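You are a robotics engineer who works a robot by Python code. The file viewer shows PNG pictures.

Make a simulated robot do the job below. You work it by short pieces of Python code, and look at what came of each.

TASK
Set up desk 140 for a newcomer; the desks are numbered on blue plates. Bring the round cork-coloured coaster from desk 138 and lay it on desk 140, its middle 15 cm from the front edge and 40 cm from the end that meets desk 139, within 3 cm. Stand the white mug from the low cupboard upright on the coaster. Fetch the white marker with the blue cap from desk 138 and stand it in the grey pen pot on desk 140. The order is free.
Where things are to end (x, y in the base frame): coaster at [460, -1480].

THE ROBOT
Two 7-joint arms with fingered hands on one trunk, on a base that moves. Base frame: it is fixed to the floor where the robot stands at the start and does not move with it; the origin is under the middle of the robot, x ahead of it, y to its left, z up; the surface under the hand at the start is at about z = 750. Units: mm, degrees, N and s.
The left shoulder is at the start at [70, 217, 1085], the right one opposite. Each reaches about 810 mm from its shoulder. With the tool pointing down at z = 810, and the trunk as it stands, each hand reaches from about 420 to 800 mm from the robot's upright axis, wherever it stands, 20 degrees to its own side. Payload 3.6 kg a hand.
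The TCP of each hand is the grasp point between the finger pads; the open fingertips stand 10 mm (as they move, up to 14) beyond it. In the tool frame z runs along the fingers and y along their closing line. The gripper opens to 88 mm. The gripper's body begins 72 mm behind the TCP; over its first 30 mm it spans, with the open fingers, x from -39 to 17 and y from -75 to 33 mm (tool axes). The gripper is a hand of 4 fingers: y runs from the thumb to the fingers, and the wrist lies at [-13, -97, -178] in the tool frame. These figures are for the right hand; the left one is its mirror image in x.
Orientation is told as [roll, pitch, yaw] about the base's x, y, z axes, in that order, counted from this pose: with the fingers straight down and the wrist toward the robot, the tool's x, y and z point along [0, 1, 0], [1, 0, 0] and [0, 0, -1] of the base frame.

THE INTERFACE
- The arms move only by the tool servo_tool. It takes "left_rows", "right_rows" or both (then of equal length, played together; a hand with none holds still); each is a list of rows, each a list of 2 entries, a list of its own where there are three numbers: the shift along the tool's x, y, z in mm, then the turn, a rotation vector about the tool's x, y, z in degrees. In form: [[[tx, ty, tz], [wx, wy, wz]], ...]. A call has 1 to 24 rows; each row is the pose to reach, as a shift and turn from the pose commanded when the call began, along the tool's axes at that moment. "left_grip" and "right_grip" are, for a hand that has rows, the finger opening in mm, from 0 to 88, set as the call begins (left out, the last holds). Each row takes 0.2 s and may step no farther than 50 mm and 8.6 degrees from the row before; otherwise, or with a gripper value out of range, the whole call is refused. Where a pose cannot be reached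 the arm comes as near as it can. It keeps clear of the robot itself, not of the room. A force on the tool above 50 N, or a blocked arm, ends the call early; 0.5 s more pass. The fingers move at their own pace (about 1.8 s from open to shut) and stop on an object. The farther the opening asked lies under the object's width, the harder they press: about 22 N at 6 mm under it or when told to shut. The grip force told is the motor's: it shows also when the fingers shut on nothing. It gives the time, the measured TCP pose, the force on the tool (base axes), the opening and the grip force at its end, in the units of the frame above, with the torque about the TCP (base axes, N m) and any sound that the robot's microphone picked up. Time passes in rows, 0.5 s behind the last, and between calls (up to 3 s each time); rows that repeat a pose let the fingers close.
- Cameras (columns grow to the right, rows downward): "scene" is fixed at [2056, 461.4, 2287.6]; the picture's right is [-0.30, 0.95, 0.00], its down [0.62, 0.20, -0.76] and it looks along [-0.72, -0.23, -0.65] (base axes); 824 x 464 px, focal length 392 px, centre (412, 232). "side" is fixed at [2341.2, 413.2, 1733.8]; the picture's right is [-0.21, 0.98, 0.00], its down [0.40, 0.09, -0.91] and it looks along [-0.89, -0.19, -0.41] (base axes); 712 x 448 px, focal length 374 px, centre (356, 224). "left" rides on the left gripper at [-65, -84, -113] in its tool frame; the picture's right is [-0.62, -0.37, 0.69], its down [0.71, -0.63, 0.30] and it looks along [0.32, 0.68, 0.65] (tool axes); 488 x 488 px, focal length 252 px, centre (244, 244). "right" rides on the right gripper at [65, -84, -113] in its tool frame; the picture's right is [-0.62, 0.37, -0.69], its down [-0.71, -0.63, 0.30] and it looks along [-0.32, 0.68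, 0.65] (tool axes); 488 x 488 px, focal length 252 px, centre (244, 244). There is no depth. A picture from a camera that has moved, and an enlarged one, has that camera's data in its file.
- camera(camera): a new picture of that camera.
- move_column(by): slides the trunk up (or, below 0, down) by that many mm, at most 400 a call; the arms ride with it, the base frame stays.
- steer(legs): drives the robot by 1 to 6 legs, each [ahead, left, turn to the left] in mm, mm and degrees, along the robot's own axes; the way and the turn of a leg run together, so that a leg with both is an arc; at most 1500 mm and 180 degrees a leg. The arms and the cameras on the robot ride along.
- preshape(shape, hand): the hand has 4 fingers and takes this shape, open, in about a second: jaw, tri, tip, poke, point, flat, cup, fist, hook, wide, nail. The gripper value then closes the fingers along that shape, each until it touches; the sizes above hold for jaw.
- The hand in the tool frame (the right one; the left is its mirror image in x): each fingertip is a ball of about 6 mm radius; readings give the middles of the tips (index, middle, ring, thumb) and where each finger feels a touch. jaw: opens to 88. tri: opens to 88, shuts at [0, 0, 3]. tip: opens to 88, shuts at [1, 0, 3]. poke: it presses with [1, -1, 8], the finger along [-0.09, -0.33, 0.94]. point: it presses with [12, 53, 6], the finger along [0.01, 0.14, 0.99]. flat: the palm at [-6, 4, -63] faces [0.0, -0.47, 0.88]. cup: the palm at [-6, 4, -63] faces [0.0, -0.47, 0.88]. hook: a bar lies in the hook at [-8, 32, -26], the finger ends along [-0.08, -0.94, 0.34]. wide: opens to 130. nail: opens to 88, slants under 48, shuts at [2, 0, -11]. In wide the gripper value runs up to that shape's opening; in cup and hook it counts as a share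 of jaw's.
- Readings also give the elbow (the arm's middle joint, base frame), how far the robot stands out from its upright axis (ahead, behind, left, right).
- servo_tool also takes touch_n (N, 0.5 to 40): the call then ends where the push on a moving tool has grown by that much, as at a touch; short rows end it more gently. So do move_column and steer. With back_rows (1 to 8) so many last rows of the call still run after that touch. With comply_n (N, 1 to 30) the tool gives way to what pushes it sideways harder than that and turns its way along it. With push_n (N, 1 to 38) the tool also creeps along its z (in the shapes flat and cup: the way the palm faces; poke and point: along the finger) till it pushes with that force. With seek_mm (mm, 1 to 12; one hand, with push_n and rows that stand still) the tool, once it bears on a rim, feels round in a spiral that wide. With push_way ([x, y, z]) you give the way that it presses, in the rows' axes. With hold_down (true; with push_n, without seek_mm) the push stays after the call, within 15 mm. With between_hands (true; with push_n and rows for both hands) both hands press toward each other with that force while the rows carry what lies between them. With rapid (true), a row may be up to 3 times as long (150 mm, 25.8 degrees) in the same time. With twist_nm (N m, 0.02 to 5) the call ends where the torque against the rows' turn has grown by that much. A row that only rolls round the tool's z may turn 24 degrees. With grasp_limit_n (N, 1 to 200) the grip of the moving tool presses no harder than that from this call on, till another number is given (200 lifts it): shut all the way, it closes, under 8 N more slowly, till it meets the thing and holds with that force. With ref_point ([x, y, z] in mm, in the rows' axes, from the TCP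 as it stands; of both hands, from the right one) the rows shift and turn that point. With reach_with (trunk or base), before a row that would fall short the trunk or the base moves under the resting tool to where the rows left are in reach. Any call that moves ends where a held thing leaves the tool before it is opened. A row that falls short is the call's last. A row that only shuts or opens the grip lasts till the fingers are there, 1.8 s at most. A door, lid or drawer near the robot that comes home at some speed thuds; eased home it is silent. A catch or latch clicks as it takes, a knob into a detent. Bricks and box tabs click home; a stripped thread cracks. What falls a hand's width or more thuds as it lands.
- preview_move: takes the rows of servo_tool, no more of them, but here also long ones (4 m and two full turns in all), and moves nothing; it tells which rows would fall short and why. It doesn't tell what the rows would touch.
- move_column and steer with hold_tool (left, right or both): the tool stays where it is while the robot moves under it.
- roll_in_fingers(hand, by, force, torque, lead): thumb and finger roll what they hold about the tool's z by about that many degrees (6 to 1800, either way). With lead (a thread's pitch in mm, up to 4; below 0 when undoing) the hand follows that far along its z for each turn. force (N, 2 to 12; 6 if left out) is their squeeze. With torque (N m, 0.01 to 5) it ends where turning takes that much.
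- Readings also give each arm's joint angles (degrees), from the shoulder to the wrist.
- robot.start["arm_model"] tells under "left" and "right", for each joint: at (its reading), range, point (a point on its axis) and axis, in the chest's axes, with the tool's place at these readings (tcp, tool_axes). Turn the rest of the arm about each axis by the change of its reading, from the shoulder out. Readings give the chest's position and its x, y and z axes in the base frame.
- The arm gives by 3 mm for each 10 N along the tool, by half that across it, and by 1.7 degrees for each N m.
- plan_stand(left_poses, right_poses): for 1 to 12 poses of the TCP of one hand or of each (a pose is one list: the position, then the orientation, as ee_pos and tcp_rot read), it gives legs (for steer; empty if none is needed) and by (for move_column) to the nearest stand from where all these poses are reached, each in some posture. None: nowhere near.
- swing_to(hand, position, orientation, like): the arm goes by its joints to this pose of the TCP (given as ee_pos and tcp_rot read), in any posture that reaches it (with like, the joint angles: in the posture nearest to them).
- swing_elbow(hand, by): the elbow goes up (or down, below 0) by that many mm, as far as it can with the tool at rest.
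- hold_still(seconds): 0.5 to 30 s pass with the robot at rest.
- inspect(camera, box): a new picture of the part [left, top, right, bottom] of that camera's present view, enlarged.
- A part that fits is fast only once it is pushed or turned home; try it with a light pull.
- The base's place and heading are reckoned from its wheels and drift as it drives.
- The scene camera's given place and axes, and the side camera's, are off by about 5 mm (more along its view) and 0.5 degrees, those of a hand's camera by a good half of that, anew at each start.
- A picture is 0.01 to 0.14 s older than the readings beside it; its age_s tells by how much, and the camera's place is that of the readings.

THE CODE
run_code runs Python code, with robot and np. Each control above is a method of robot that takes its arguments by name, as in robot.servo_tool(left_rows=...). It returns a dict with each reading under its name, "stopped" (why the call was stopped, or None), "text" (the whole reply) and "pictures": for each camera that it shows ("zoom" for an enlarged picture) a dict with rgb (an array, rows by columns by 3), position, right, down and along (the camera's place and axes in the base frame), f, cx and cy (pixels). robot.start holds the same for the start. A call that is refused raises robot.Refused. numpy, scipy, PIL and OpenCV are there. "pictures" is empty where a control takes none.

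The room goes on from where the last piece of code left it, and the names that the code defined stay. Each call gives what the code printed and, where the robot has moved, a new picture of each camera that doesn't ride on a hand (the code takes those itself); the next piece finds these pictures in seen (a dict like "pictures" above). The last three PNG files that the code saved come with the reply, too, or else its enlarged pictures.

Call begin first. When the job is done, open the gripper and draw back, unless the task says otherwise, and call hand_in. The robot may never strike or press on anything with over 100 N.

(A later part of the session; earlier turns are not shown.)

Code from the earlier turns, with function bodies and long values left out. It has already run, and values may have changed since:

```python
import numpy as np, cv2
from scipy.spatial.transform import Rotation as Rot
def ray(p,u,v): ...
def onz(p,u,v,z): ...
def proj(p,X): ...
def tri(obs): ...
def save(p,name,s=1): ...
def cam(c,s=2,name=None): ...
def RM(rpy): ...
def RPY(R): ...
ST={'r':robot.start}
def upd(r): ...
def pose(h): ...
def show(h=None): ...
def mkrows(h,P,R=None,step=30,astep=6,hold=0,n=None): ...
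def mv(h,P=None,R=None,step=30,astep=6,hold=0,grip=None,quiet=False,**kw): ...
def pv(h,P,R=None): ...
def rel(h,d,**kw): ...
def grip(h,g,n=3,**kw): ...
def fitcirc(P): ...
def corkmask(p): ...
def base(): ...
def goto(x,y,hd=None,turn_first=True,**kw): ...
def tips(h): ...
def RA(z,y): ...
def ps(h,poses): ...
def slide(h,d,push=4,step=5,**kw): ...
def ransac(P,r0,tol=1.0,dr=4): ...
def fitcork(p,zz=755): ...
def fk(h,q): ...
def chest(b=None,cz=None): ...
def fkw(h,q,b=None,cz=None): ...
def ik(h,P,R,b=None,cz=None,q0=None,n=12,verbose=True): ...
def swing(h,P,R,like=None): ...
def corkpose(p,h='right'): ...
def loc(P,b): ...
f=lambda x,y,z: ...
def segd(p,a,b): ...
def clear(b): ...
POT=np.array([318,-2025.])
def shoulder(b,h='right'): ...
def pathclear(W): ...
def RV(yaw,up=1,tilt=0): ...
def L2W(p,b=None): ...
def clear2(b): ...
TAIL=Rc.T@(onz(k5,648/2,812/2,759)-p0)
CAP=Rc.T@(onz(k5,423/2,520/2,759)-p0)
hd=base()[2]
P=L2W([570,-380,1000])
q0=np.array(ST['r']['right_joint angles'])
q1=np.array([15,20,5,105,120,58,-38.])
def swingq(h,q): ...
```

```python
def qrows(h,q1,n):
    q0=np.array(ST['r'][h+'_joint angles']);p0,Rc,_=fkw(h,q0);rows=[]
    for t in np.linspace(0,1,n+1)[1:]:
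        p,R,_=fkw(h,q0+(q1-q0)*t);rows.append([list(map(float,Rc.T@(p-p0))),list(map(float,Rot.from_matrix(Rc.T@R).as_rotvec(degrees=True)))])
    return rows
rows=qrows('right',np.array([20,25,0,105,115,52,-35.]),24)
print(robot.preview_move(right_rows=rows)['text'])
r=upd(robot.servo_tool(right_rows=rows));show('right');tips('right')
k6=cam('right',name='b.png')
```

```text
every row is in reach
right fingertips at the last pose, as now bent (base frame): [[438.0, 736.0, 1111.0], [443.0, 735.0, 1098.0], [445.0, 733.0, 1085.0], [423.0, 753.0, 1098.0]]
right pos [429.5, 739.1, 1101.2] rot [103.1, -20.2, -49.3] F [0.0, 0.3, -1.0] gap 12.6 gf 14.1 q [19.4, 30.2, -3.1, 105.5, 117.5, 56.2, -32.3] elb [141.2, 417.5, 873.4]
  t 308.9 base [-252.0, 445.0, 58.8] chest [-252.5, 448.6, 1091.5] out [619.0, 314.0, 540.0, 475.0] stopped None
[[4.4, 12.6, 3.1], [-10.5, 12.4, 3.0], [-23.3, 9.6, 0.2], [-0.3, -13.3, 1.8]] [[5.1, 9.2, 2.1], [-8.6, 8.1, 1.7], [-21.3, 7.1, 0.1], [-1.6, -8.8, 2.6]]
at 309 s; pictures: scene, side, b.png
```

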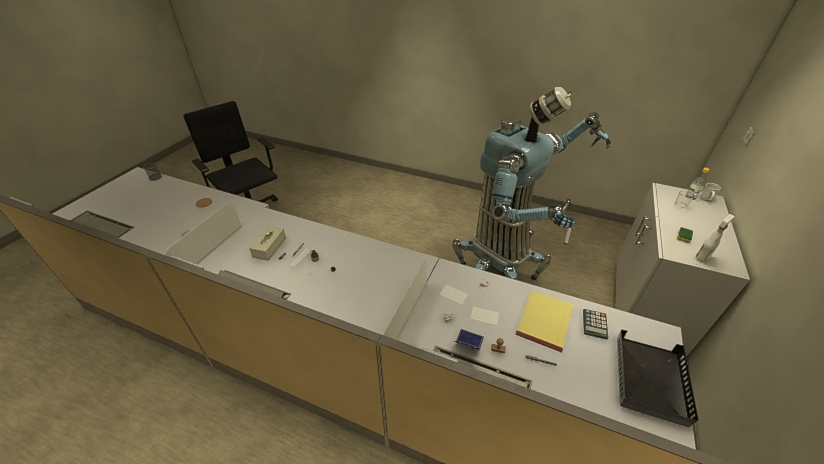

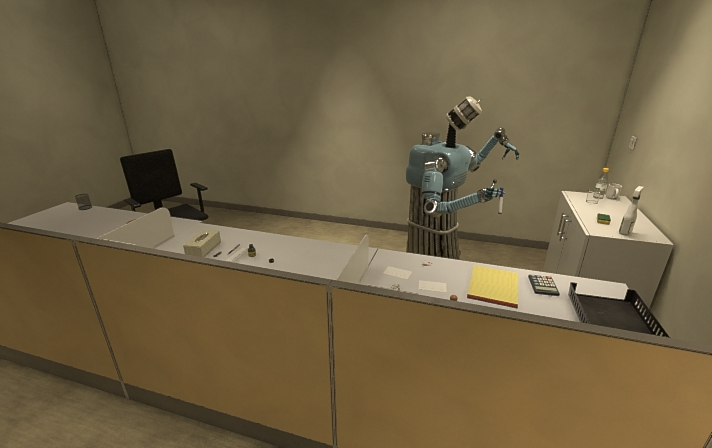

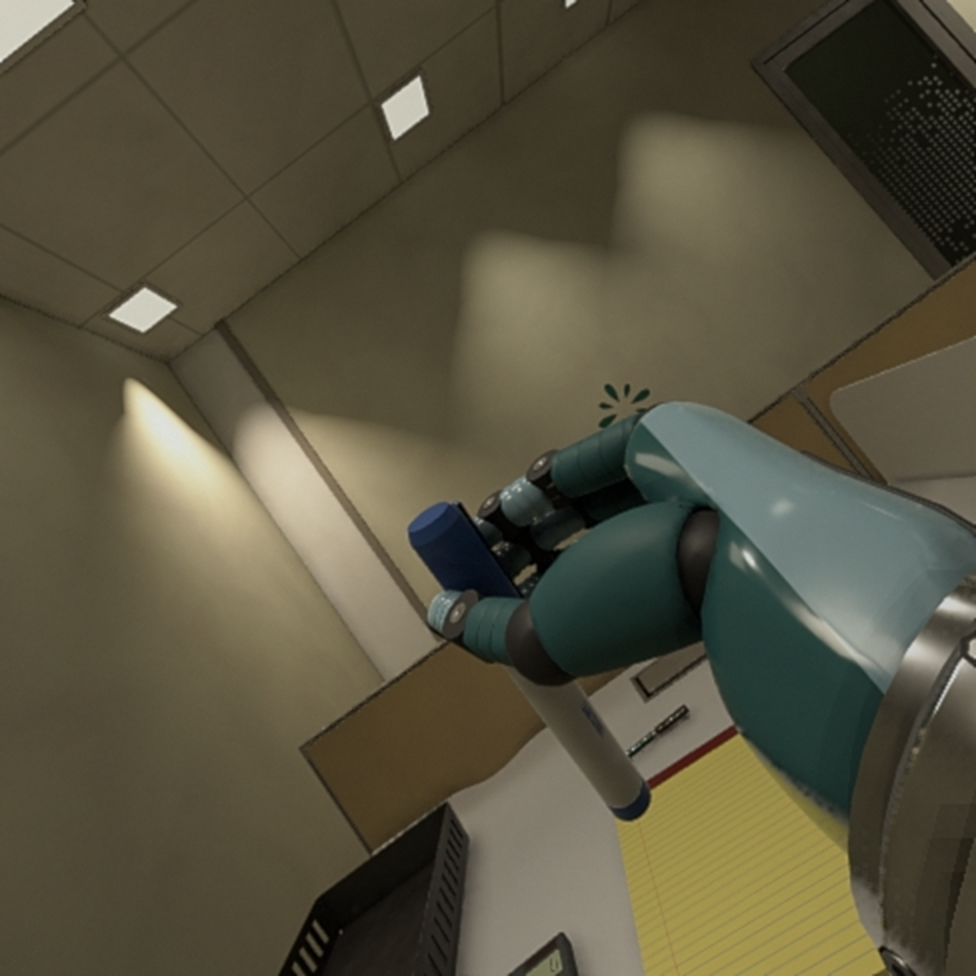

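```python
def MF(tail,cap):
    x=(cap-tail)/np.linalg.norm(cap-tail);z=np.array([0,0,1.])-x*x[2];z/=np.linalg.norm(z);return np.c_[x,np.cross(z,x),z]
Mt=MF(TAIL,CAP)
mv('right',L2W([560,-400,1030]),RV(hd-22)@Mt.T,step=20,astep=4);tips('right')
mv('left',L2W([400,350,1020]),[0,0,hd+10])
goto(-380,300,13,turn_first=False);tips('right')
goto(-385,-800,13);tips('right')
k6=cam('right',name='b.png')
```

```text
right pos [379.9, 717.9, 1030.0] rot [89.7, -7.6, -52.9] F [0.5, -0.7, 0.1] gap 13.0 gf 14.0 q [12.5, 19.6, -4.2, 116.1, 121.0, 74.0, -41.7] elb [90.5, 422.5, 844.5]
  t 310.3 base [-252.0, 444.9, 58.8] chest [-252.5, 448.8, 1091.5] out [576.0, 314.0, 540.0, 437.0] stopped None
[[4.4, 12.6, 3.1], [-9.4, 12.1, 3.0], [-23.3, 9.6, 0.2], [-1.5, -13.5, 1.7]] [[5.1, 9.4, 1.8], [-8.4, 8.1, 1.4], [-23.0, 6.9, -0.1], [-1.3, -8.8, 1.8]]
left pos [-344.3, 967.5, 1017.9] rot [-0.1, 0.0, 69.0] F [-0.1, 0.3, 0.1] gap 87.9 gf 0.0 q [-39.2, 75.3, 65.9, 136.2, 75.0, -88.7, 41.3] elb [-646.5, 743.6, 1047.8]
  t 312.1 base [-252.1, 444.9, 58.8] chest [-252.3, 448.7, 1091.0] out [576.0, 314.0, 560.0, 438.0] stopped None
left pos [-84.2, 731.6, 1018.6] rot [0.1, 0.1, 24.0] F [1.0, 0.1, -0.1] gap 87.9 gf 0.1 q [-39.1, 75.2, 65.9, 136.3, 75.0, -88.9, 41.2] elb [-454.2, 791.7, 1045.9]
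right pos [251.6, 40.9, 1029.5] rot [89.8, -7.5, -97.9] F [-0.6, 1.0, -0.5] gap 13.5 gf 13.7 q [12.4, 19.6, -4.2, 115.9, 120.8, 73.8, -41.5] elb [-160.3, 39.9, 839.8]
  t 320.6 base [-385.8, 301.3, 13.5] chest [-386.6, 299.9, 1091.9] out [576.0, 323.0, 560.0, 438.0] stopped None
[[4.1, 10.8, 2.2], [-10.0, 10.8, 1.8], [-23.3, 9.6, 0.2], [-1.5, -13.5, 1.7]] [[4.5, 8.5, 0.8], [-8.4, 8.3, 2.3], [-21.9, 6.9, 1.4], [-2.1, -8.2, 0.8]]
left pos [-81.6, -372.6, 1017.5] rot [-0.1, 0.0, 23.2] F [0.1, -0.3, -0.2] gap 87.9 gf 0.1 q [-39.0, 75.3, 65.9, 136.2, 75.0, -88.9, 41.2] elb [-449.8, -309.5, 1046.3]
right pos [243.4, -1068.1, 1031.3] rot [89.7, -7.6, -98.8] F [-0.3, -0.2, 0.3] gap 11.5 gf 13.8 q [12.4, 19.6, -4.2, 116.0, 120.8, 73.8, -41.5] elb [-171.3, -1069.7, 841.9]
  t 335.0 base [-392.7, -806.0, 12.9] chest [-390.3, -800.4, 1091.6] out [576.0, 323.0, 561.0, 437.0] stopped None
[[5.3, 10.8, 3.5], [-9.0, 11.4, 3.3], [-22.7, 8.8, 1.2], [-0.4, -13.2, 2.6]] [[5.2, 9.3, 1.6], [-9.0, 8.3, 2.4], [-22.7, 6.0, 1.4], [-0.8, -8.9, 1.8]]
at 335 s; pictures: scene, side, b.png
```

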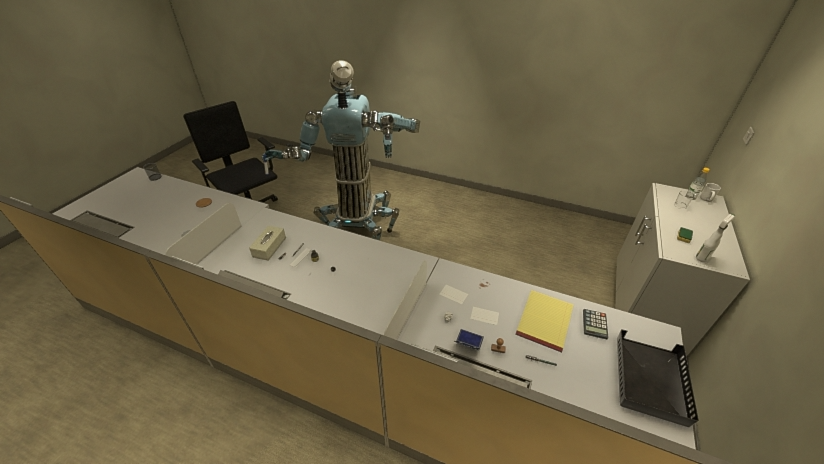

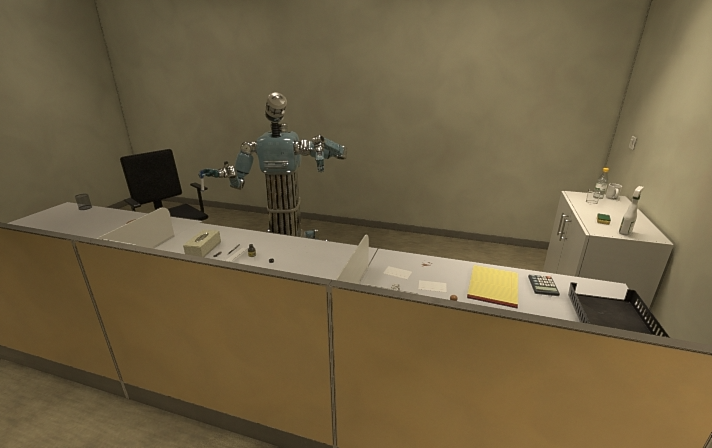

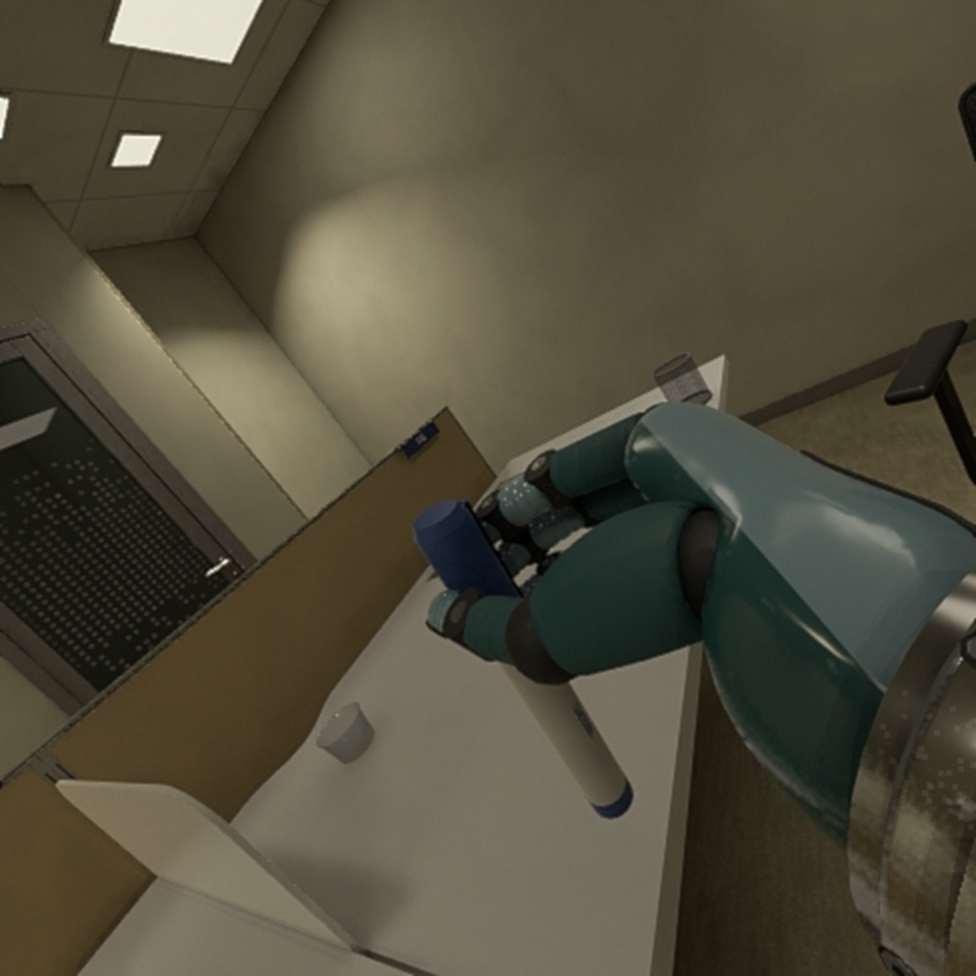

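```python
grip('right',0,n=2,grasp_limit_n=9);tips('right')
pv('left',[60,-760,960],[0,0,-55])
mv('left',[60,-760,960],[0,0,-55])
l1=cam('left',name='a.png');k6=cam('right',name='b.png')
```

```text
right pos [243.3, -1068.2, 1031.2] rot [89.7, -7.6, -98.8] F [0.7, 0.3, -0.1] gap 12.9 gf 9.4 q [12.4, 19.6, -4.2, 116.0, 120.8, 73.8, -41.5] elb [-171.3, -1069.7, 841.9]
  t 335.8 base [-392.6, -805.5, 12.9] chest [-390.3, -800.5, 1091.6] out [576.0, 323.0, 561.0, 438.0] stopped None
[[6.1, 10.6, 3.4], [-9.0, 11.8, 3.1], [-22.7, 10.0, 0.3], [-0.9, -13.6, 2.0]] [[5.5, 8.6, 1.5], [-9.3, 7.8, 2.1], [-23.1, 6.0, 1.4], [-1.0, -8.8, 1.4]]
every row is in reach
left fingertips at the last pose, as now bent (base frame): [[84.0, -805.0, 959.0], [96.0, -798.0, 958.0], [107.0, -790.0, 961.0], [31.0, -721.0, 960.0]]
left pos [57.3, -759.3, 960.5] rot [-0.1, 0.1, -55.0] F [-0.6, -0.3, 0.1] gap 87.9 gf 0.1 q [58.8, 19.5, -50.3, 108.6, 64.6, -86.5, 3.2] elb [-152.3, -451.4, 970.2]
  t 340.5 base [-392.6, -805.5, 12.9] chest [-390.7, -800.4, 1094.4] out [576.0, 323.0, 372.0, 437.0] stopped None
at 340 s; pictures: scene, side, a.png, b.png
```

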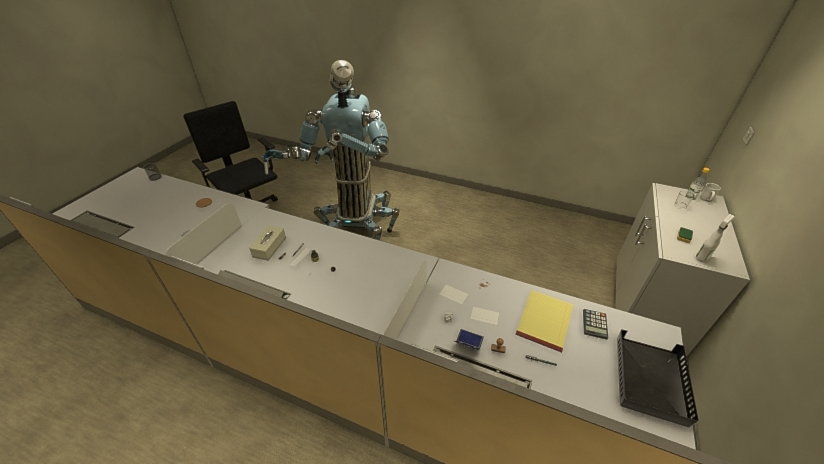

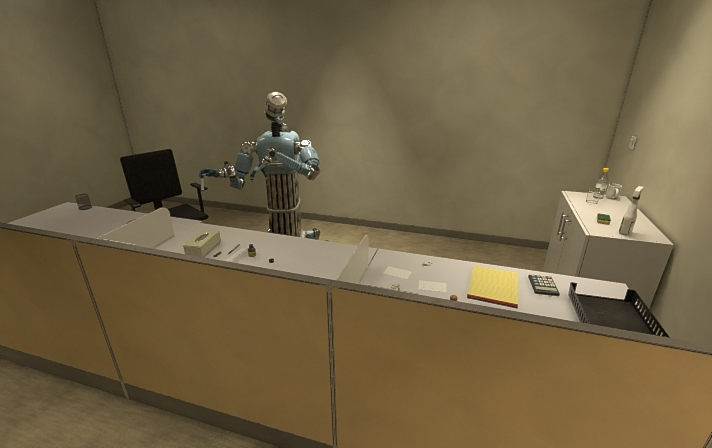

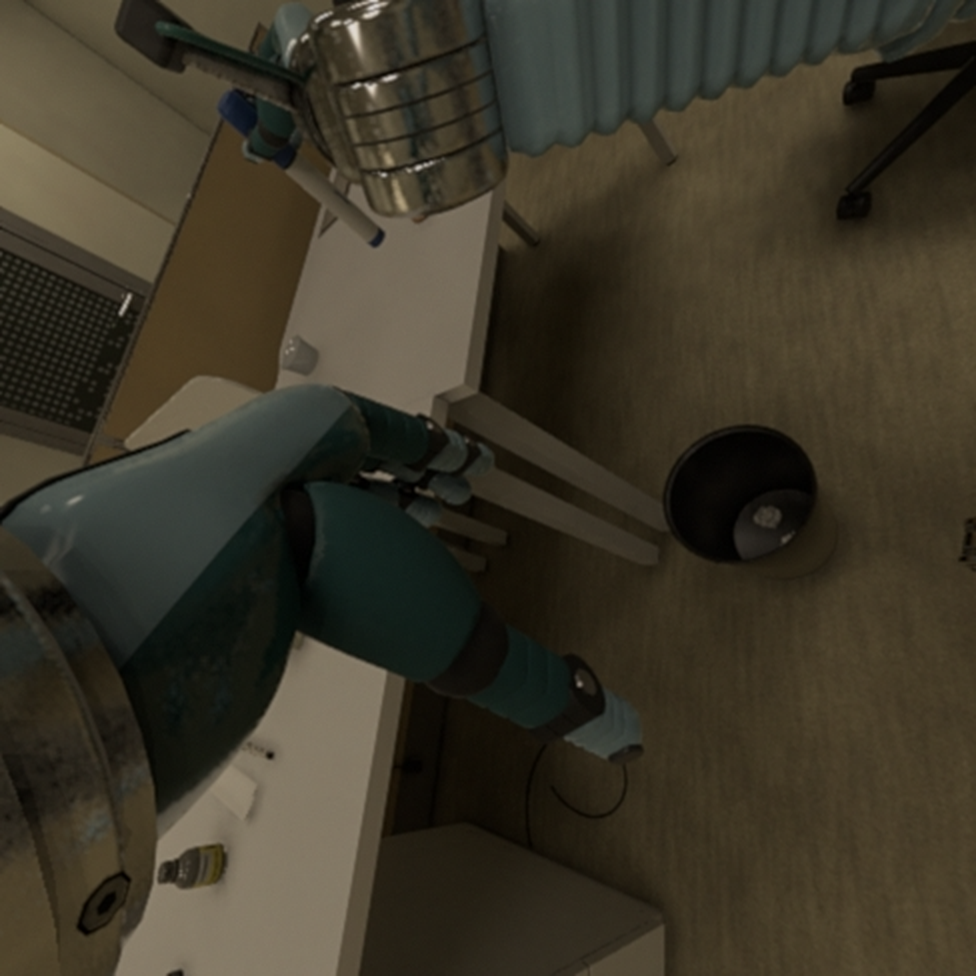

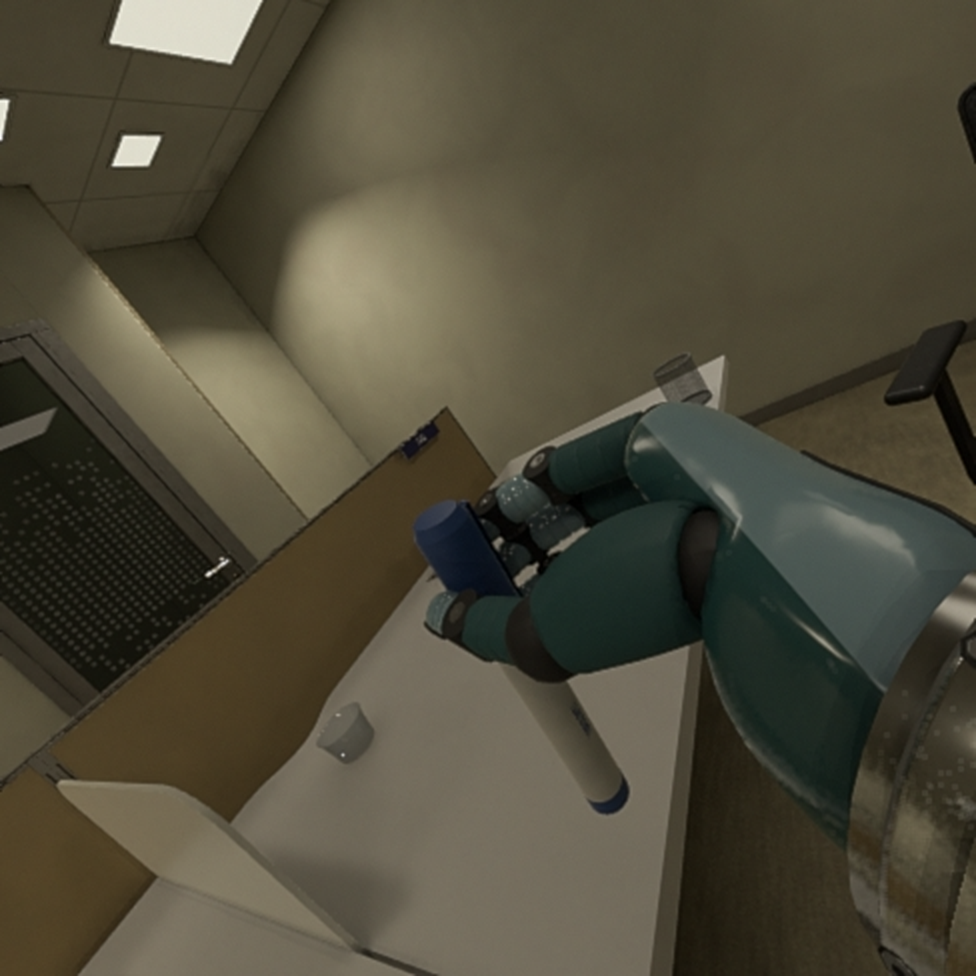

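```python
p0,Rc=pose('right')
t,e=tri([(l1,379/2,241/2),(k6,612/2,799/2)]);c_,e2=tri([(l1,226/2,101/2),(k6,436/2,516/2)])
print('tail',Rc.T@(t-p0),e,'cap',Rc.T@(c_-p0),e2,np.linalg.norm(t-c_))
print('corner',onz(l1,466/2,385/2,742),'(347,-1070)','wheels',onz(l1,853/2,205/2,30),'(-307,-1554)',onz(l1,857/2,92/2,30),'(-33,-1712)')
print('bin',fitcirc([onz(l1,u/2,v/2,250) for u,v in [(664,500),(745,426),(816,490),(740,563),(690,450),(690,548)]]))
print('pot',onz(k6,693/2,394/2,742),onz(k6,725/2,355/2,742),'(240,-2246)')
```

```text
tail [-107.4  -11.9   12.8] [array([-0.4,  0.6]), array([ 1.4, -0.9])] cap [ 24.9  -5.  -17.7] [array([-0.9,  1.5]), array([ 3.6, -2.1])] 135.99115124474505
corner [  334.5 -1057.1   742. ] (347,-1070) wheels [  -35.8 -1711.7    30. ] (-307,-1554) [  -98.4 -2013.6    30. ] (-33,-1712)
bin (array([  210.3, -1049.4]), np.float64(117.07791013900503), np.float64(1.54700002065045))
pot [  316.9 -2089.1   742. ] [  240.4 -2258.8   742. ] (240,-2246)
at 340 s; pictures: none, as the robot has not moved
```

```python
def tailfit(p,u,v):
    p0,Rc=pose('right');o,d=ray(p,u/2,v/2);o=Rc.T@(o-p0);d=Rc.T@d
    s=np.linspace(120,300,2000);X=o+s[:,None]*d;i=np.argmin(np.abs(np.linalg.norm(X-[0,1,1.5],axis=1)-112));return X[i]
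print(tailfit(k6,612,799))
mv('left',L2W([420,60,960]),[0,10,-50])
pathclear([base(),(-370,-1000,13),(-310,-1110,13),(-215,-1150,13),(-190,-1178,14)])
goto(-370,-1000,13);goto(-305,-1110,13)
l1=cam('left',name='a.png');k6=cam('right',name='b.png');tips('right')
```

```text
[-110.4  -11.5   16. ]
left pos [4.4, -655.5, 959.6] rot [0.1, 9.9, -50.1] F [0.7, -1.0, -0.3] gap 87.9 gf 0.1 q [55.3, 35.6, -43.2, 121.1, 72.7, -96.9, 5.3] elb [-202.0, -384.5, 975.4]
  t 341.9 base [-392.6, -805.6, 12.9] chest [-390.0, -803.1, 1094.5] out [577.0, 323.0, 437.0, 438.0] stopped None
[-392.6 -805.6   12.9] [ -370. -1000.    13.] [124 147]
[ -370. -1000.    13.] [ -310. -1110.    13.] [124  61]
[ -310. -1110.    13.] [ -215. -1150.    13.] [91 61]
[ -215. -1150.    13.] [ -190. -1178.    14.] [61 59]
left pos [26.1, -851.6, 959.6] rot [0.2, 9.8, -49.8] F [0.3, 0.8, 0.3] gap 87.9 gf 0.0 q [55.3, 35.6, -43.2, 121.0, 72.7, -96.9, 5.2] elb [-180.2, -580.7, 977.4]
right pos [266.8, -1263.1, 1031.3] rot [89.8, -7.5, -98.6] F [-0.1, 0.7, -0.1] gap 13.9 gf 8.6 q [12.2, 19.5, -4.3, 115.7, 120.6, 73.7, -41.1] elb [-147.2, -1263.7, 844.9]
  t 345.6 base [-371.4, -998.5, 13.1] chest [-369.5, -999.0, 1093.2] out [576.0, 329.0, 438.0, 437.0] stopped None
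left pos [91.6, -963.6, 958.6] rot [0.2, 9.8, -49.8] F [0.9, 0.5, -1.3] gap 87.9 gf 0.0 q [55.2, 35.6, -43.2, 121.1, 72.6, -96.8, 5.2] elb [-116.0, -696.2, 977.3]
right pos [332.1, -1378.2, 1029.9] rot [89.8, -7.5, -98.6] F [-0.7, 0.1, 0.7] gap 13.9 gf 9.4 q [12.2, 19.5, -4.3, 115.7, 120.5, 73.7, -41.1] elb [-80.5, -1376.5, 841.0]
  t 348.5 base [-303.3, -1107.0, 13.0] chest [-302.9, -1110.8, 1094.6] out [576.0, 325.0, 438.0, 437.0] stopped None
[[4.4, 12.9, 3.3], [-9.0, 11.8, 3.1], [-22.7, 10.0, 0.3], [0.2, -12.3, 2.2]] [[3.8, 8.8, 0.5], [-8.5, 7.6, 1.3], [-20.9, 7.4, 0.9], [-1.0, -8.4, 0.4]]
at 348 s; pictures: scene, side, a.png, b.png
```

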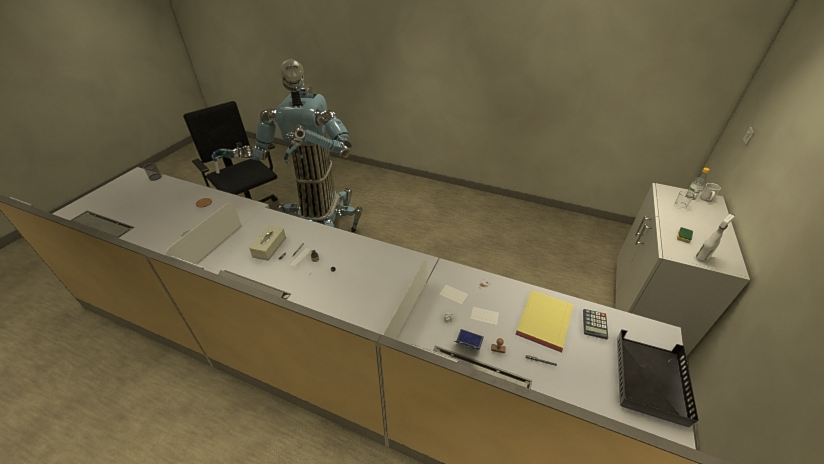

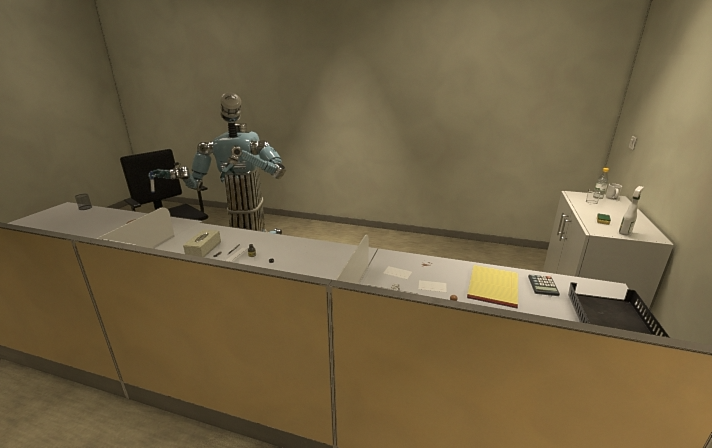

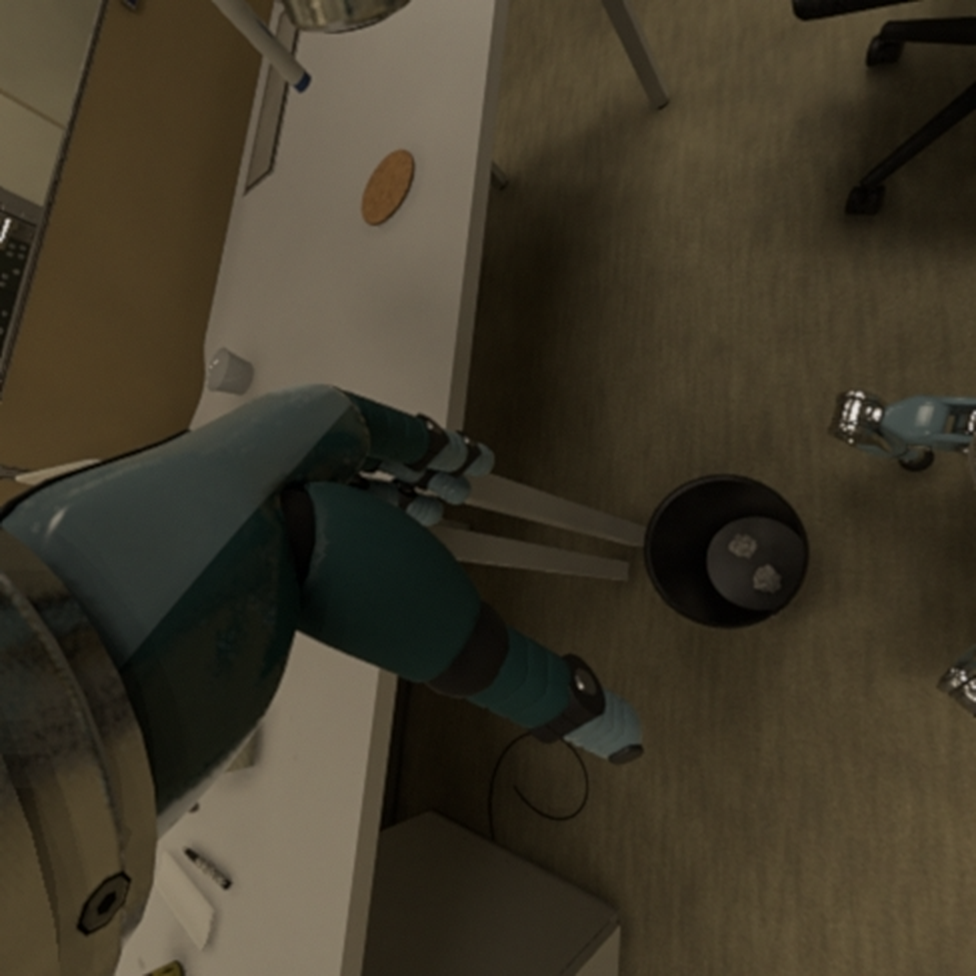

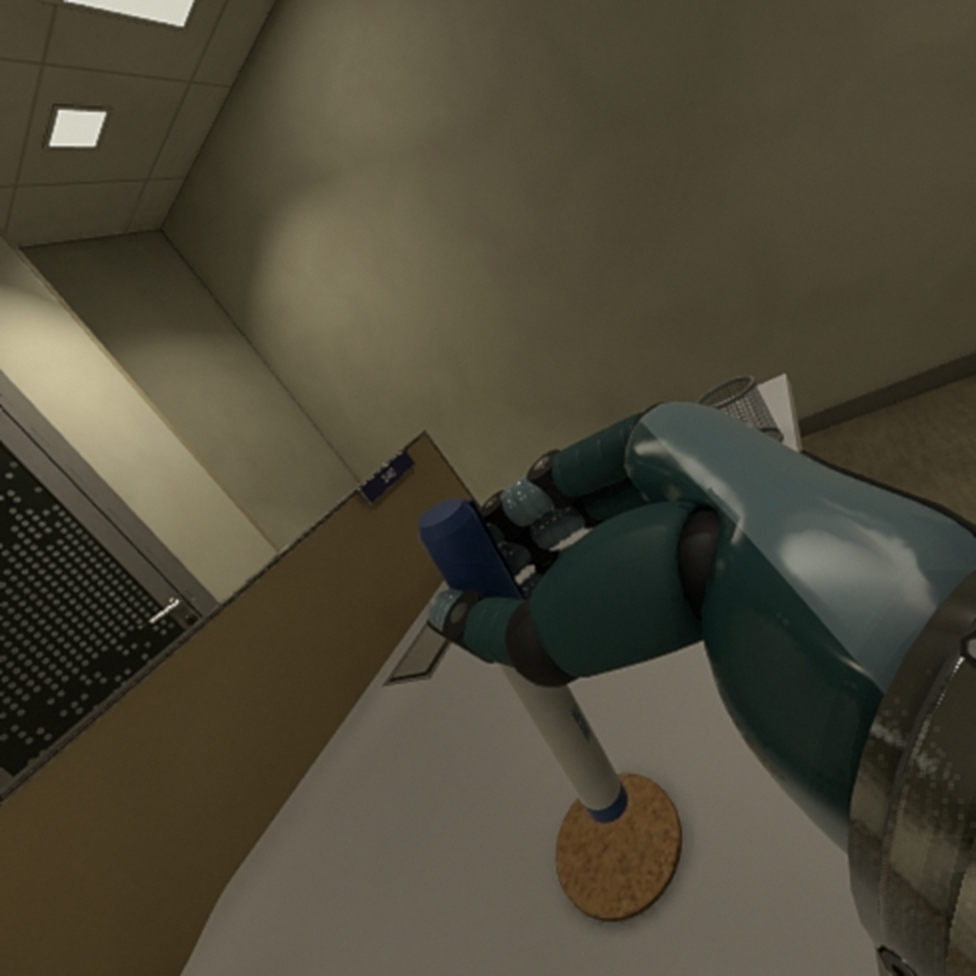

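```python
print('coaster',fitcork(k6,747),'bin',onz(l1,755/2,563/2,5),'wheel1',onz(l1,865/2,198/2,30))
goto(-220,-1148,13)
goto(-192,-1176,14)
l1=cam('left',name='a.png');k6=cam('right',name='b.png');tips('right')
```

```text
coaster (array([  456.5, -1472.3]), 47.6, 0.75) bin [  206.9 -1046.4     5. ] wheel1 [  -37.8 -1720.     30. ]
left pos [175.4, -1004.1, 959.5] rot [0.1, 9.9, -49.7] F [0.3, 0.3, 0.0] gap 87.9 gf 0.1 q [55.2, 35.6, -43.2, 121.1, 72.6, -96.8, 5.2] elb [-34.3, -734.5, 977.4]
right pos [417.1, -1415.0, 1030.6] rot [89.8, -7.5, -98.5] F [0.5, 0.4, 1.5] gap 14.3 gf 9.3 q [12.2, 19.5, -4.2, 115.7, 120.6, 73.6, -41.1] elb [1.6, -1416.2, 845.6]
  t 350.7 base [-219.6, -1150.0, 13.3] chest [-218.8, -1151.9, 1095.0] out [576.0, 321.0, 438.0, 438.0] stopped None
left pos [200.7, -1023.1, 958.6] rot [0.0, 9.7, -49.2] F [-0.4, 0.6, 0.6] gap 87.9 gf 0.0 q [55.2, 35.6, -43.2, 121.1, 72.6, -96.8, 5.2] elb [-9.3, -756.5, 976.9]
right pos [447.3, -1431.2, 1030.5] rot [89.8, -7.7, -97.8] F [-0.5, 0.1, -0.2] gap 14.3 gf 8.6 q [12.2, 19.5, -4.2, 115.7, 120.6, 73.6, -41.1] elb [31.8, -1440.1, 844.5]
  t 352.7 base [-191.6, -1178.4, 14.1] chest [-191.9, -1176.5, 1094.5] out [576.0, 322.0, 439.0, 437.0] stopped None
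[[4.9, 11.1, 3.4], [-9.8, 11.5, 2.5], [-22.7, 10.0, 0.3], [-1.3, -12.8, 2.4]] [[5.1, 9.5, 1.2], [-8.9, 8.4, 1.9], [-22.1, 7.2, 0.4], [-0.4, -8.9, 0.9]]
at 353 s; pictures: scene, side, a.png, b.png
```

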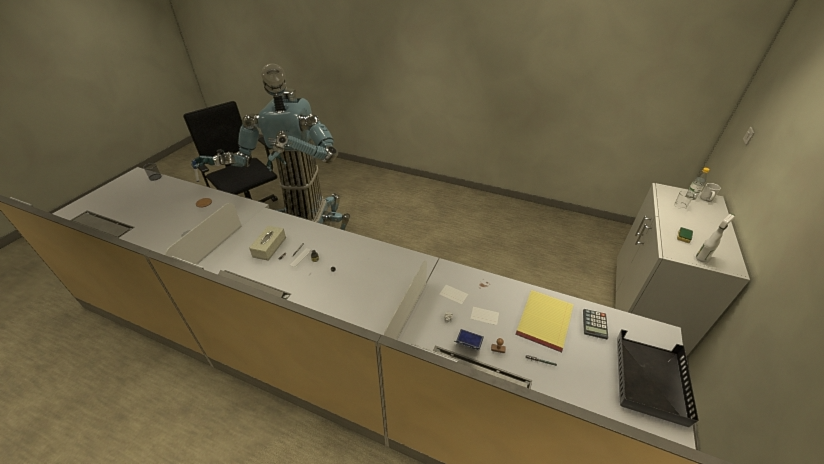

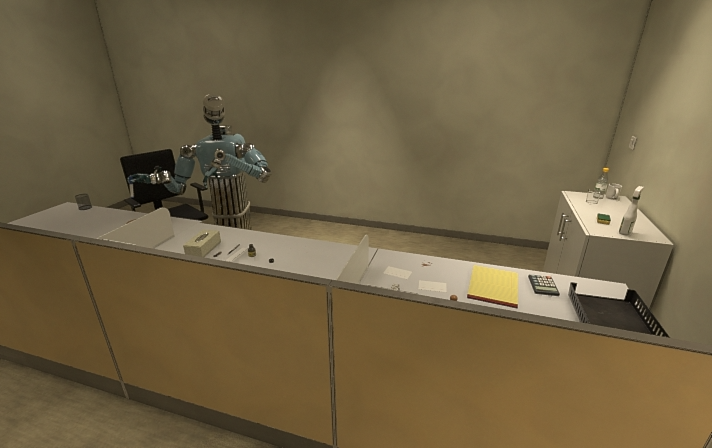

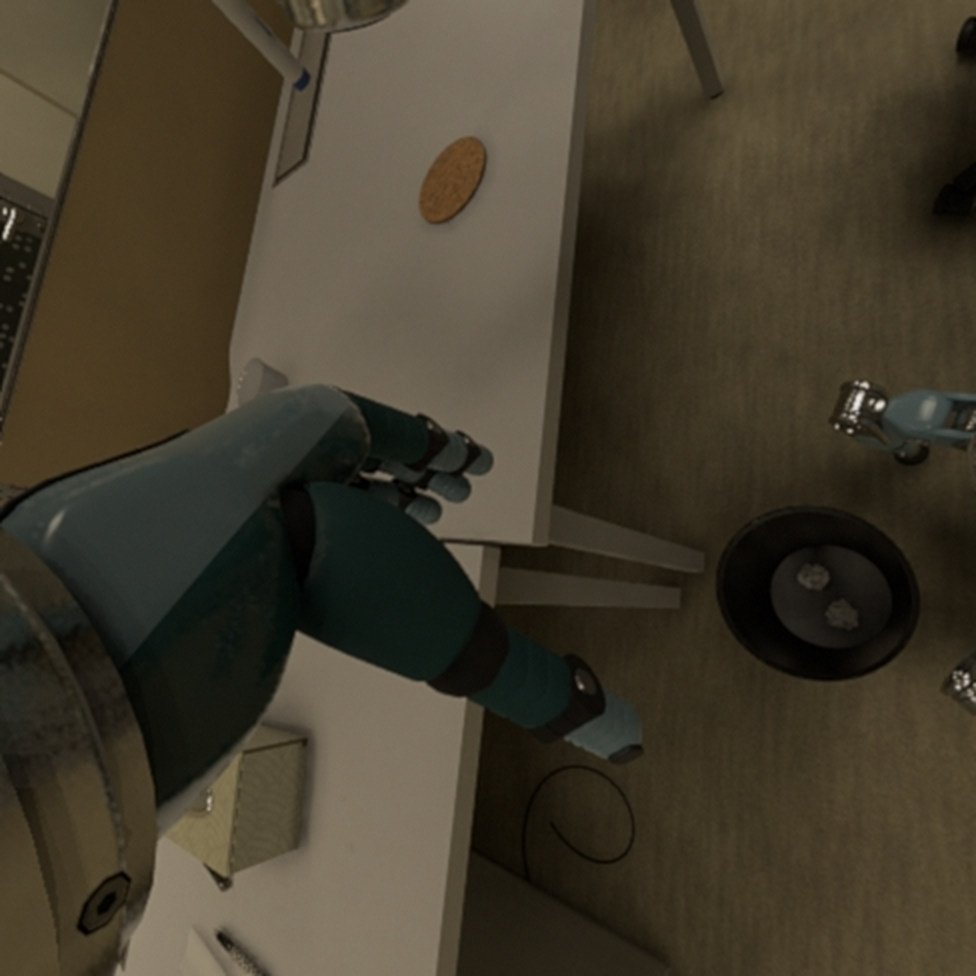

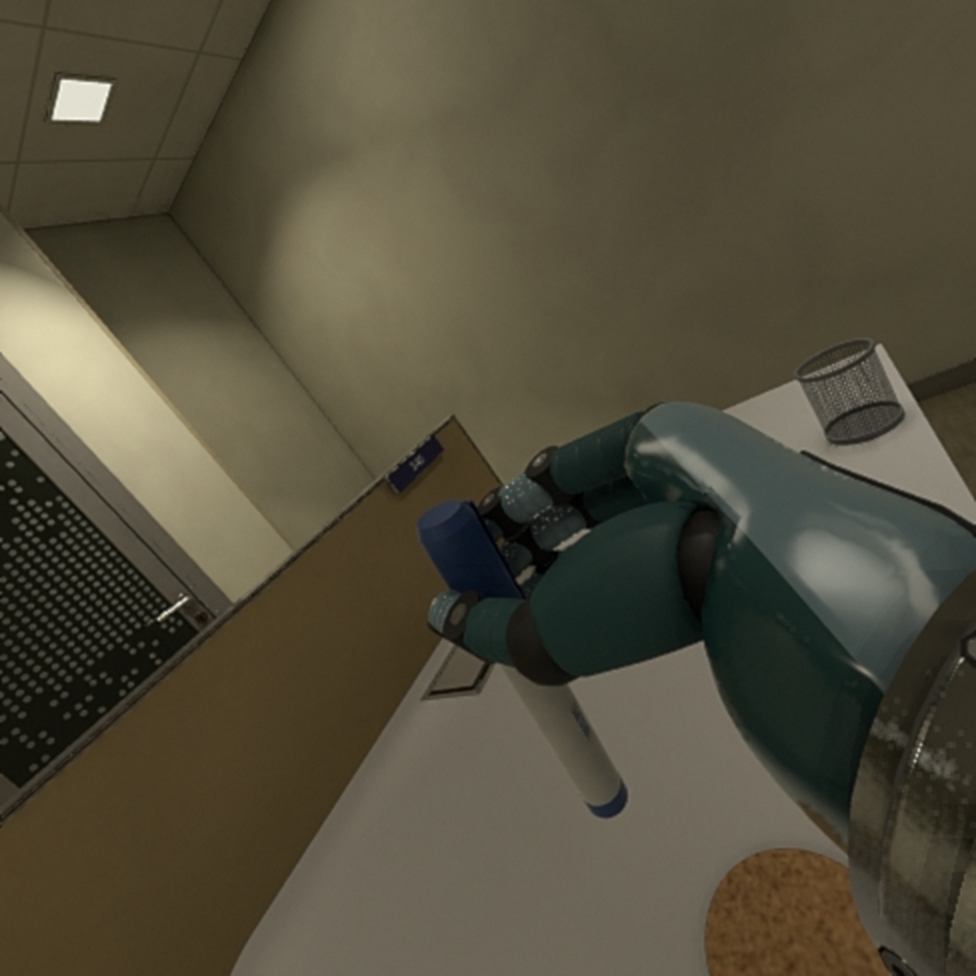

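```python
print('pot',onz(k6,865/2,424/2,744),onz(k6,835/2,360/2,832))
TAIL=tailfit(k6,610,804);print(TAIL);GP=np.array([0,1,1.5]);Mt=MF(TAIL,GP)
for cz in [1090,1000]:
  for yaw in [-50,-40]:
    R=RV(yaw)@Mt.T
    for zt in [865,746]:
        print(cz,yaw,zt);ik('right',np.r_[POT,zt]-R@TAIL,R,None,cz,q0=[29,46,62,58,120,30,-43],n=1)
```

```text
pot [  310.8 -2021.1   744. ] [  310.  -2032.2   832. ]
[-110.4  -10.8   16.3]
1090 -50 865
   q [ 48.  44.  72.  41.  71.  24. -26.] margin 39 elbow [  116. -1542.   977.]
1090 -50 746
   none
1090 -40 865
   q [ 52.  41.  84.  48.  98.   7. -66.] margin 46 elbow [  125. -1533.   977.]
1090 -40 746
   q [32. 56. 55. 12. 55. 24. 27.] margin 10 elbow [   72. -1584.   984.]
1000 -50 865
   q [ 63.  43.  71.  48.  81.  23. -51.] margin 46 elbow [  141. -1534.   926.]
1000 -50 746
   q [ 43.  46.  69.  36.  70.  27. -16.] margin 34 elbow [  104. -1550.   880.]
1000 -40 865
   q [ 58.  44.  73.  54. 124.  18. -91.] margin 40 elbow [  133. -1537.   911.]
1000 -40 746
   q [ 46.  42.  82.  44.  77.   8. -37.] margin 42 elbow [  111. -1539.   874.]
at 353 s; pictures: none, as the robot has not moved
```

```python
mv('left',L2W([400,250,1060]),[0,0,-10])
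r=upd(robot.move_column(by=-95));show()
R=RV(-30)@Mt.T
mv('right',[420,-1680,1000],R,step=20,astep=4);tips('right')
R=RV(-45)@Mt.T
mv('right',np.r_[POT+[10,110],880]-R@TAIL,R,step=20,astep=4,hold=1);tips('right')
k7=cam('right',name='b.png')
```

```text
left pos [137.0, -841.0, 1058.5] rot [0.1, 0.0, -9.8] F [0.1, -0.2, 0.2] gap 87.9 gf 0.1 q [32.1, 72.0, 2.9, 133.0, 87.4, -93.1, 22.6] elb [-173.7, -673.4, 1039.6]
  t 354.8 base [-192.0, -1178.0, 14.1] chest [-192.0, -1177.0, 1094.5] out [576.0, 323.0, 558.0, 439.0] stopped None
left pos [136.7, -840.7, 964.3] rot [0.2, 0.1, -9.8] F [0.6, -0.2, -0.2] gap 87.9 gf 0.1 q [31.8, 71.5, 3.2, 133.1, 87.0, -93.6, 22.5] elb [-170.4, -676.7, 945.2]
right pos [446.4, -1434.0, 935.9] rot [89.8, -7.7, -97.8] F [-0.7, 0.3, -1.1] gap 13.7 gf 9.1 q [12.2, 19.6, -4.1, 115.5, 120.7, 73.5, -40.9] elb [29.8, -1438.9, 750.1]
  t 356.5 base [-192.1, -1178.0, 14.1] chest [-192.7, -1175.6, 1000.9] out [576.0, 323.0, 557.0, 439.0] stopped None
right pos [421.5, -1678.2, 998.5] rot [82.2, -5.9, -119.2] F [0.2, -0.1, 0.4] gap 14.1 gf 9.4 q [19.7, 31.5, 22.3, 106.1, 135.4, 75.9, -56.8] elb [65.3, -1497.0, 789.3]
  t 359.5 base [-192.0, -1178.0, 14.1] chest [-193.5, -1176.6, 1000.0] out [495.0, 323.0, 557.0, 658.0] stopped None
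[[3.8, 11.4, 2.8], [-8.4, 11.8, 2.8], [-23.4, 8.7, 0.2], [0.4, -12.6, 1.8]] [[4.8, 9.3, 1.7], [-8.7, 8.0, 1.3], [-22.2, 5.5, -0.4], [-0.8, -9.0, 0.2]]
right pos [329.3, -1915.9, 990.7] rot [82.1, -5.9, -134.0] F [-0.2, 0.2, -0.1] gap 14.1 gf 9.2 q [14.8, 44.5, 47.1, 83.2, 139.8, 58.7, -54.7] elb [41.7, -1558.6, 826.3]
  t 362.4 base [-192.0, -1178.0, 14.1] chest [-193.4, -1176.6, 999.6] out [466.0, 323.0, 557.0, 860.0] stopped None
[[3.8, 11.4, 2.8], [-8.4, 11.8, 2.8], [-23.4, 8.7, 0.2], [0.4, -12.6, 1.8]] [[5.1, 8.9, 1.1], [-8.9, 7.8, 1.9], [-22.0, 6.3, -0.1], [-1.2, -9.5, 0.7]]
at 362 s; pictures: scene, side, b.png
```

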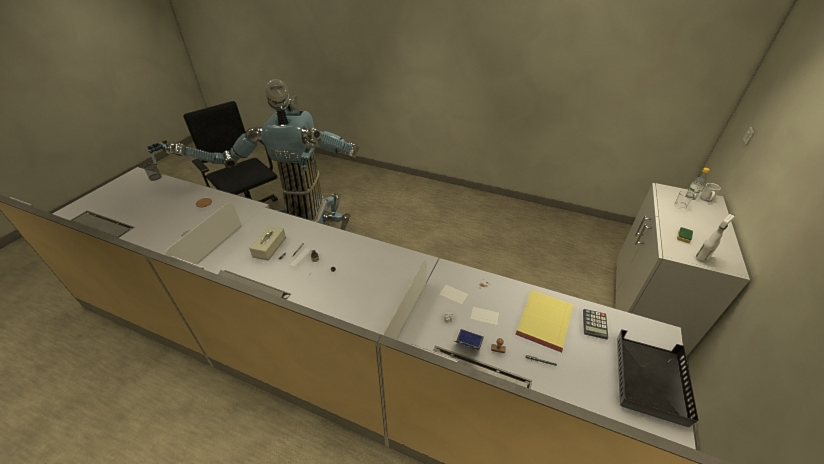

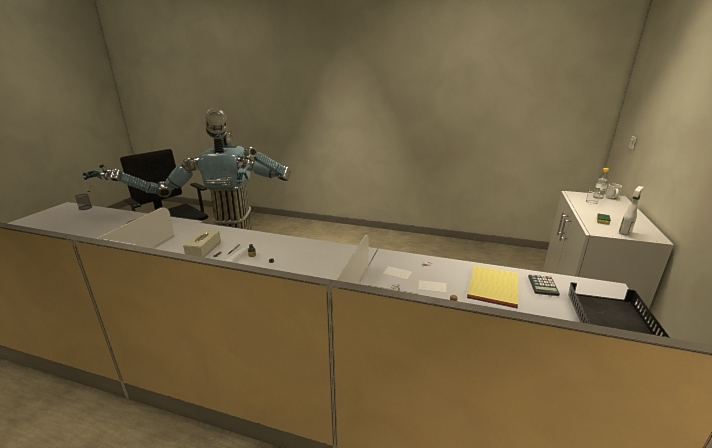

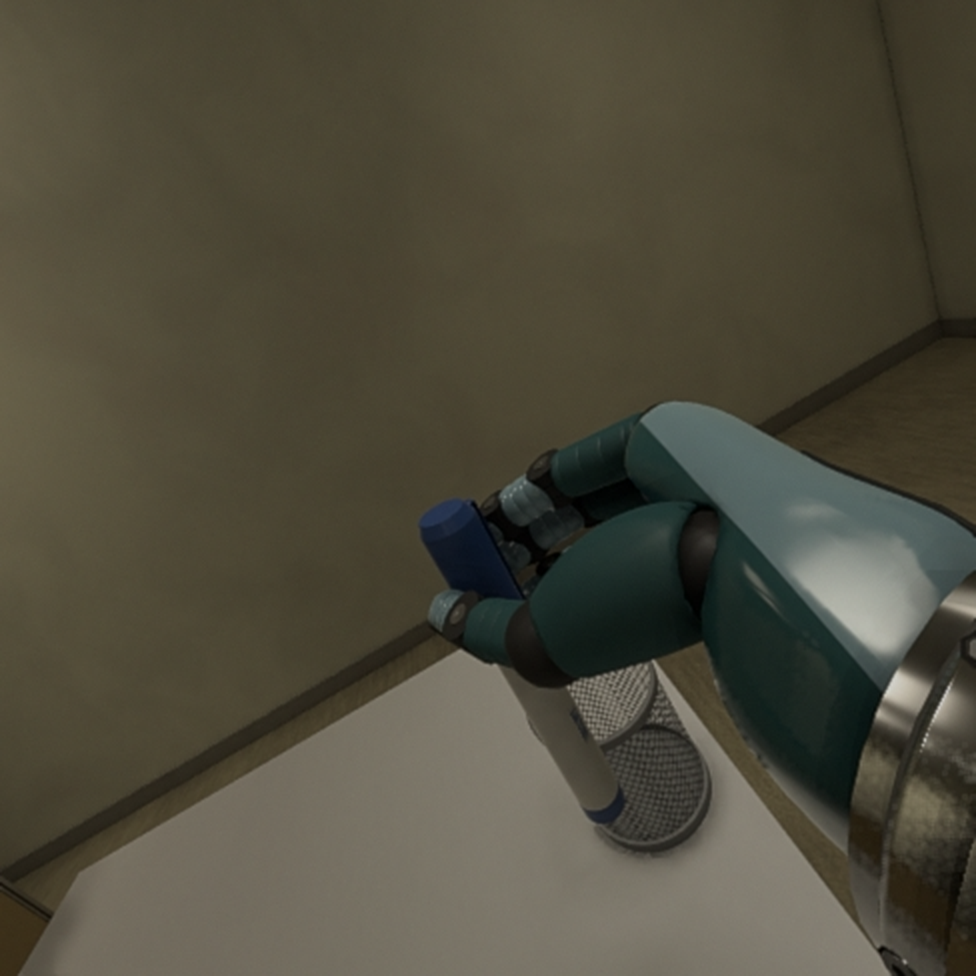

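```python
print(fitcirc([onz(k7,u/2,v/2,745) for u,v in [(650,852),(690,835),(710,795),(620,843),(604,829),(700,762)]]))
for zz in [826,832,838]:print(zz,fitcirc([onz(k7,u/2,v/2,zz) for u,v in [(657,682),(643,720),(605,748),(529,724),(651,665)]]))
TAIL=tailfit(k7,607,811);print(TAIL);Mt=MF(TAIL,GP)
```

```text
(array([  312.2, -2008.9]), np.float64(37.59957268154414), np.float64(0.3568726197128609))
826 (array([  312.2, -2021.9]), np.float64(42.024970254299475), np.float64(0.5195727725058517))
832 (array([  312.4, -2015.6]), np.float64(40.953360303145395), np.float64(0.5063239980263093))
838 (array([  312.6, -2009.3]), np.float64(39.88175035189285), np.float64(0.4930752235468589))
[-109.7  -16.6   15.3]
at 362 s; pictures: none, as the robot has not moved
```

```python
POT=np.array([312,-2012.])
R=RV(-45)@Mt.T
mv('right',np.r_[POT,858]-R@TAIL,R,step=10,astep=3,hold=2);tips('right')
k7=cam('right',name='b.png')
z=robot.inspect(camera='side',box=[50,155,130,220])['pictures']['zoom'];save(z,'z1.png')
z=robot.inspect(camera='scene',box=[115,135,195,190])['pictures']['zoom'];save(z,'z2.png')
```

```text
right pos [309.6, -2008.8, 972.7] rot [83.1, -8.8, -134.1] F [-1.2, -0.5, 0.5] gap 14.1 gf 8.7 q [16.2, 54.1, 50.4, 60.1, 136.6, 41.8, -47.5] elb [43.4, -1587.4, 866.3]
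  t 364.9 base [-192.0, -1178.0, 14.1] chest [-193.4, -1176.4, 999.6] out [466.0, 323.0, 557.0, 946.0] stopped None
[[5.9, 10.6, 2.2], [-9.4, 11.6, 2.1], [-23.4, 8.7, 0.2], [-1.0, -12.4, 1.6]] [[5.7, 8.1, 1.0], [-9.3, 6.5, 1.6], [-22.0, 5.9, 1.2], [-1.0, -9.2, 1.1]]
at 365 s; pictures: scene, side, b.png, z1.png, z2.png
```

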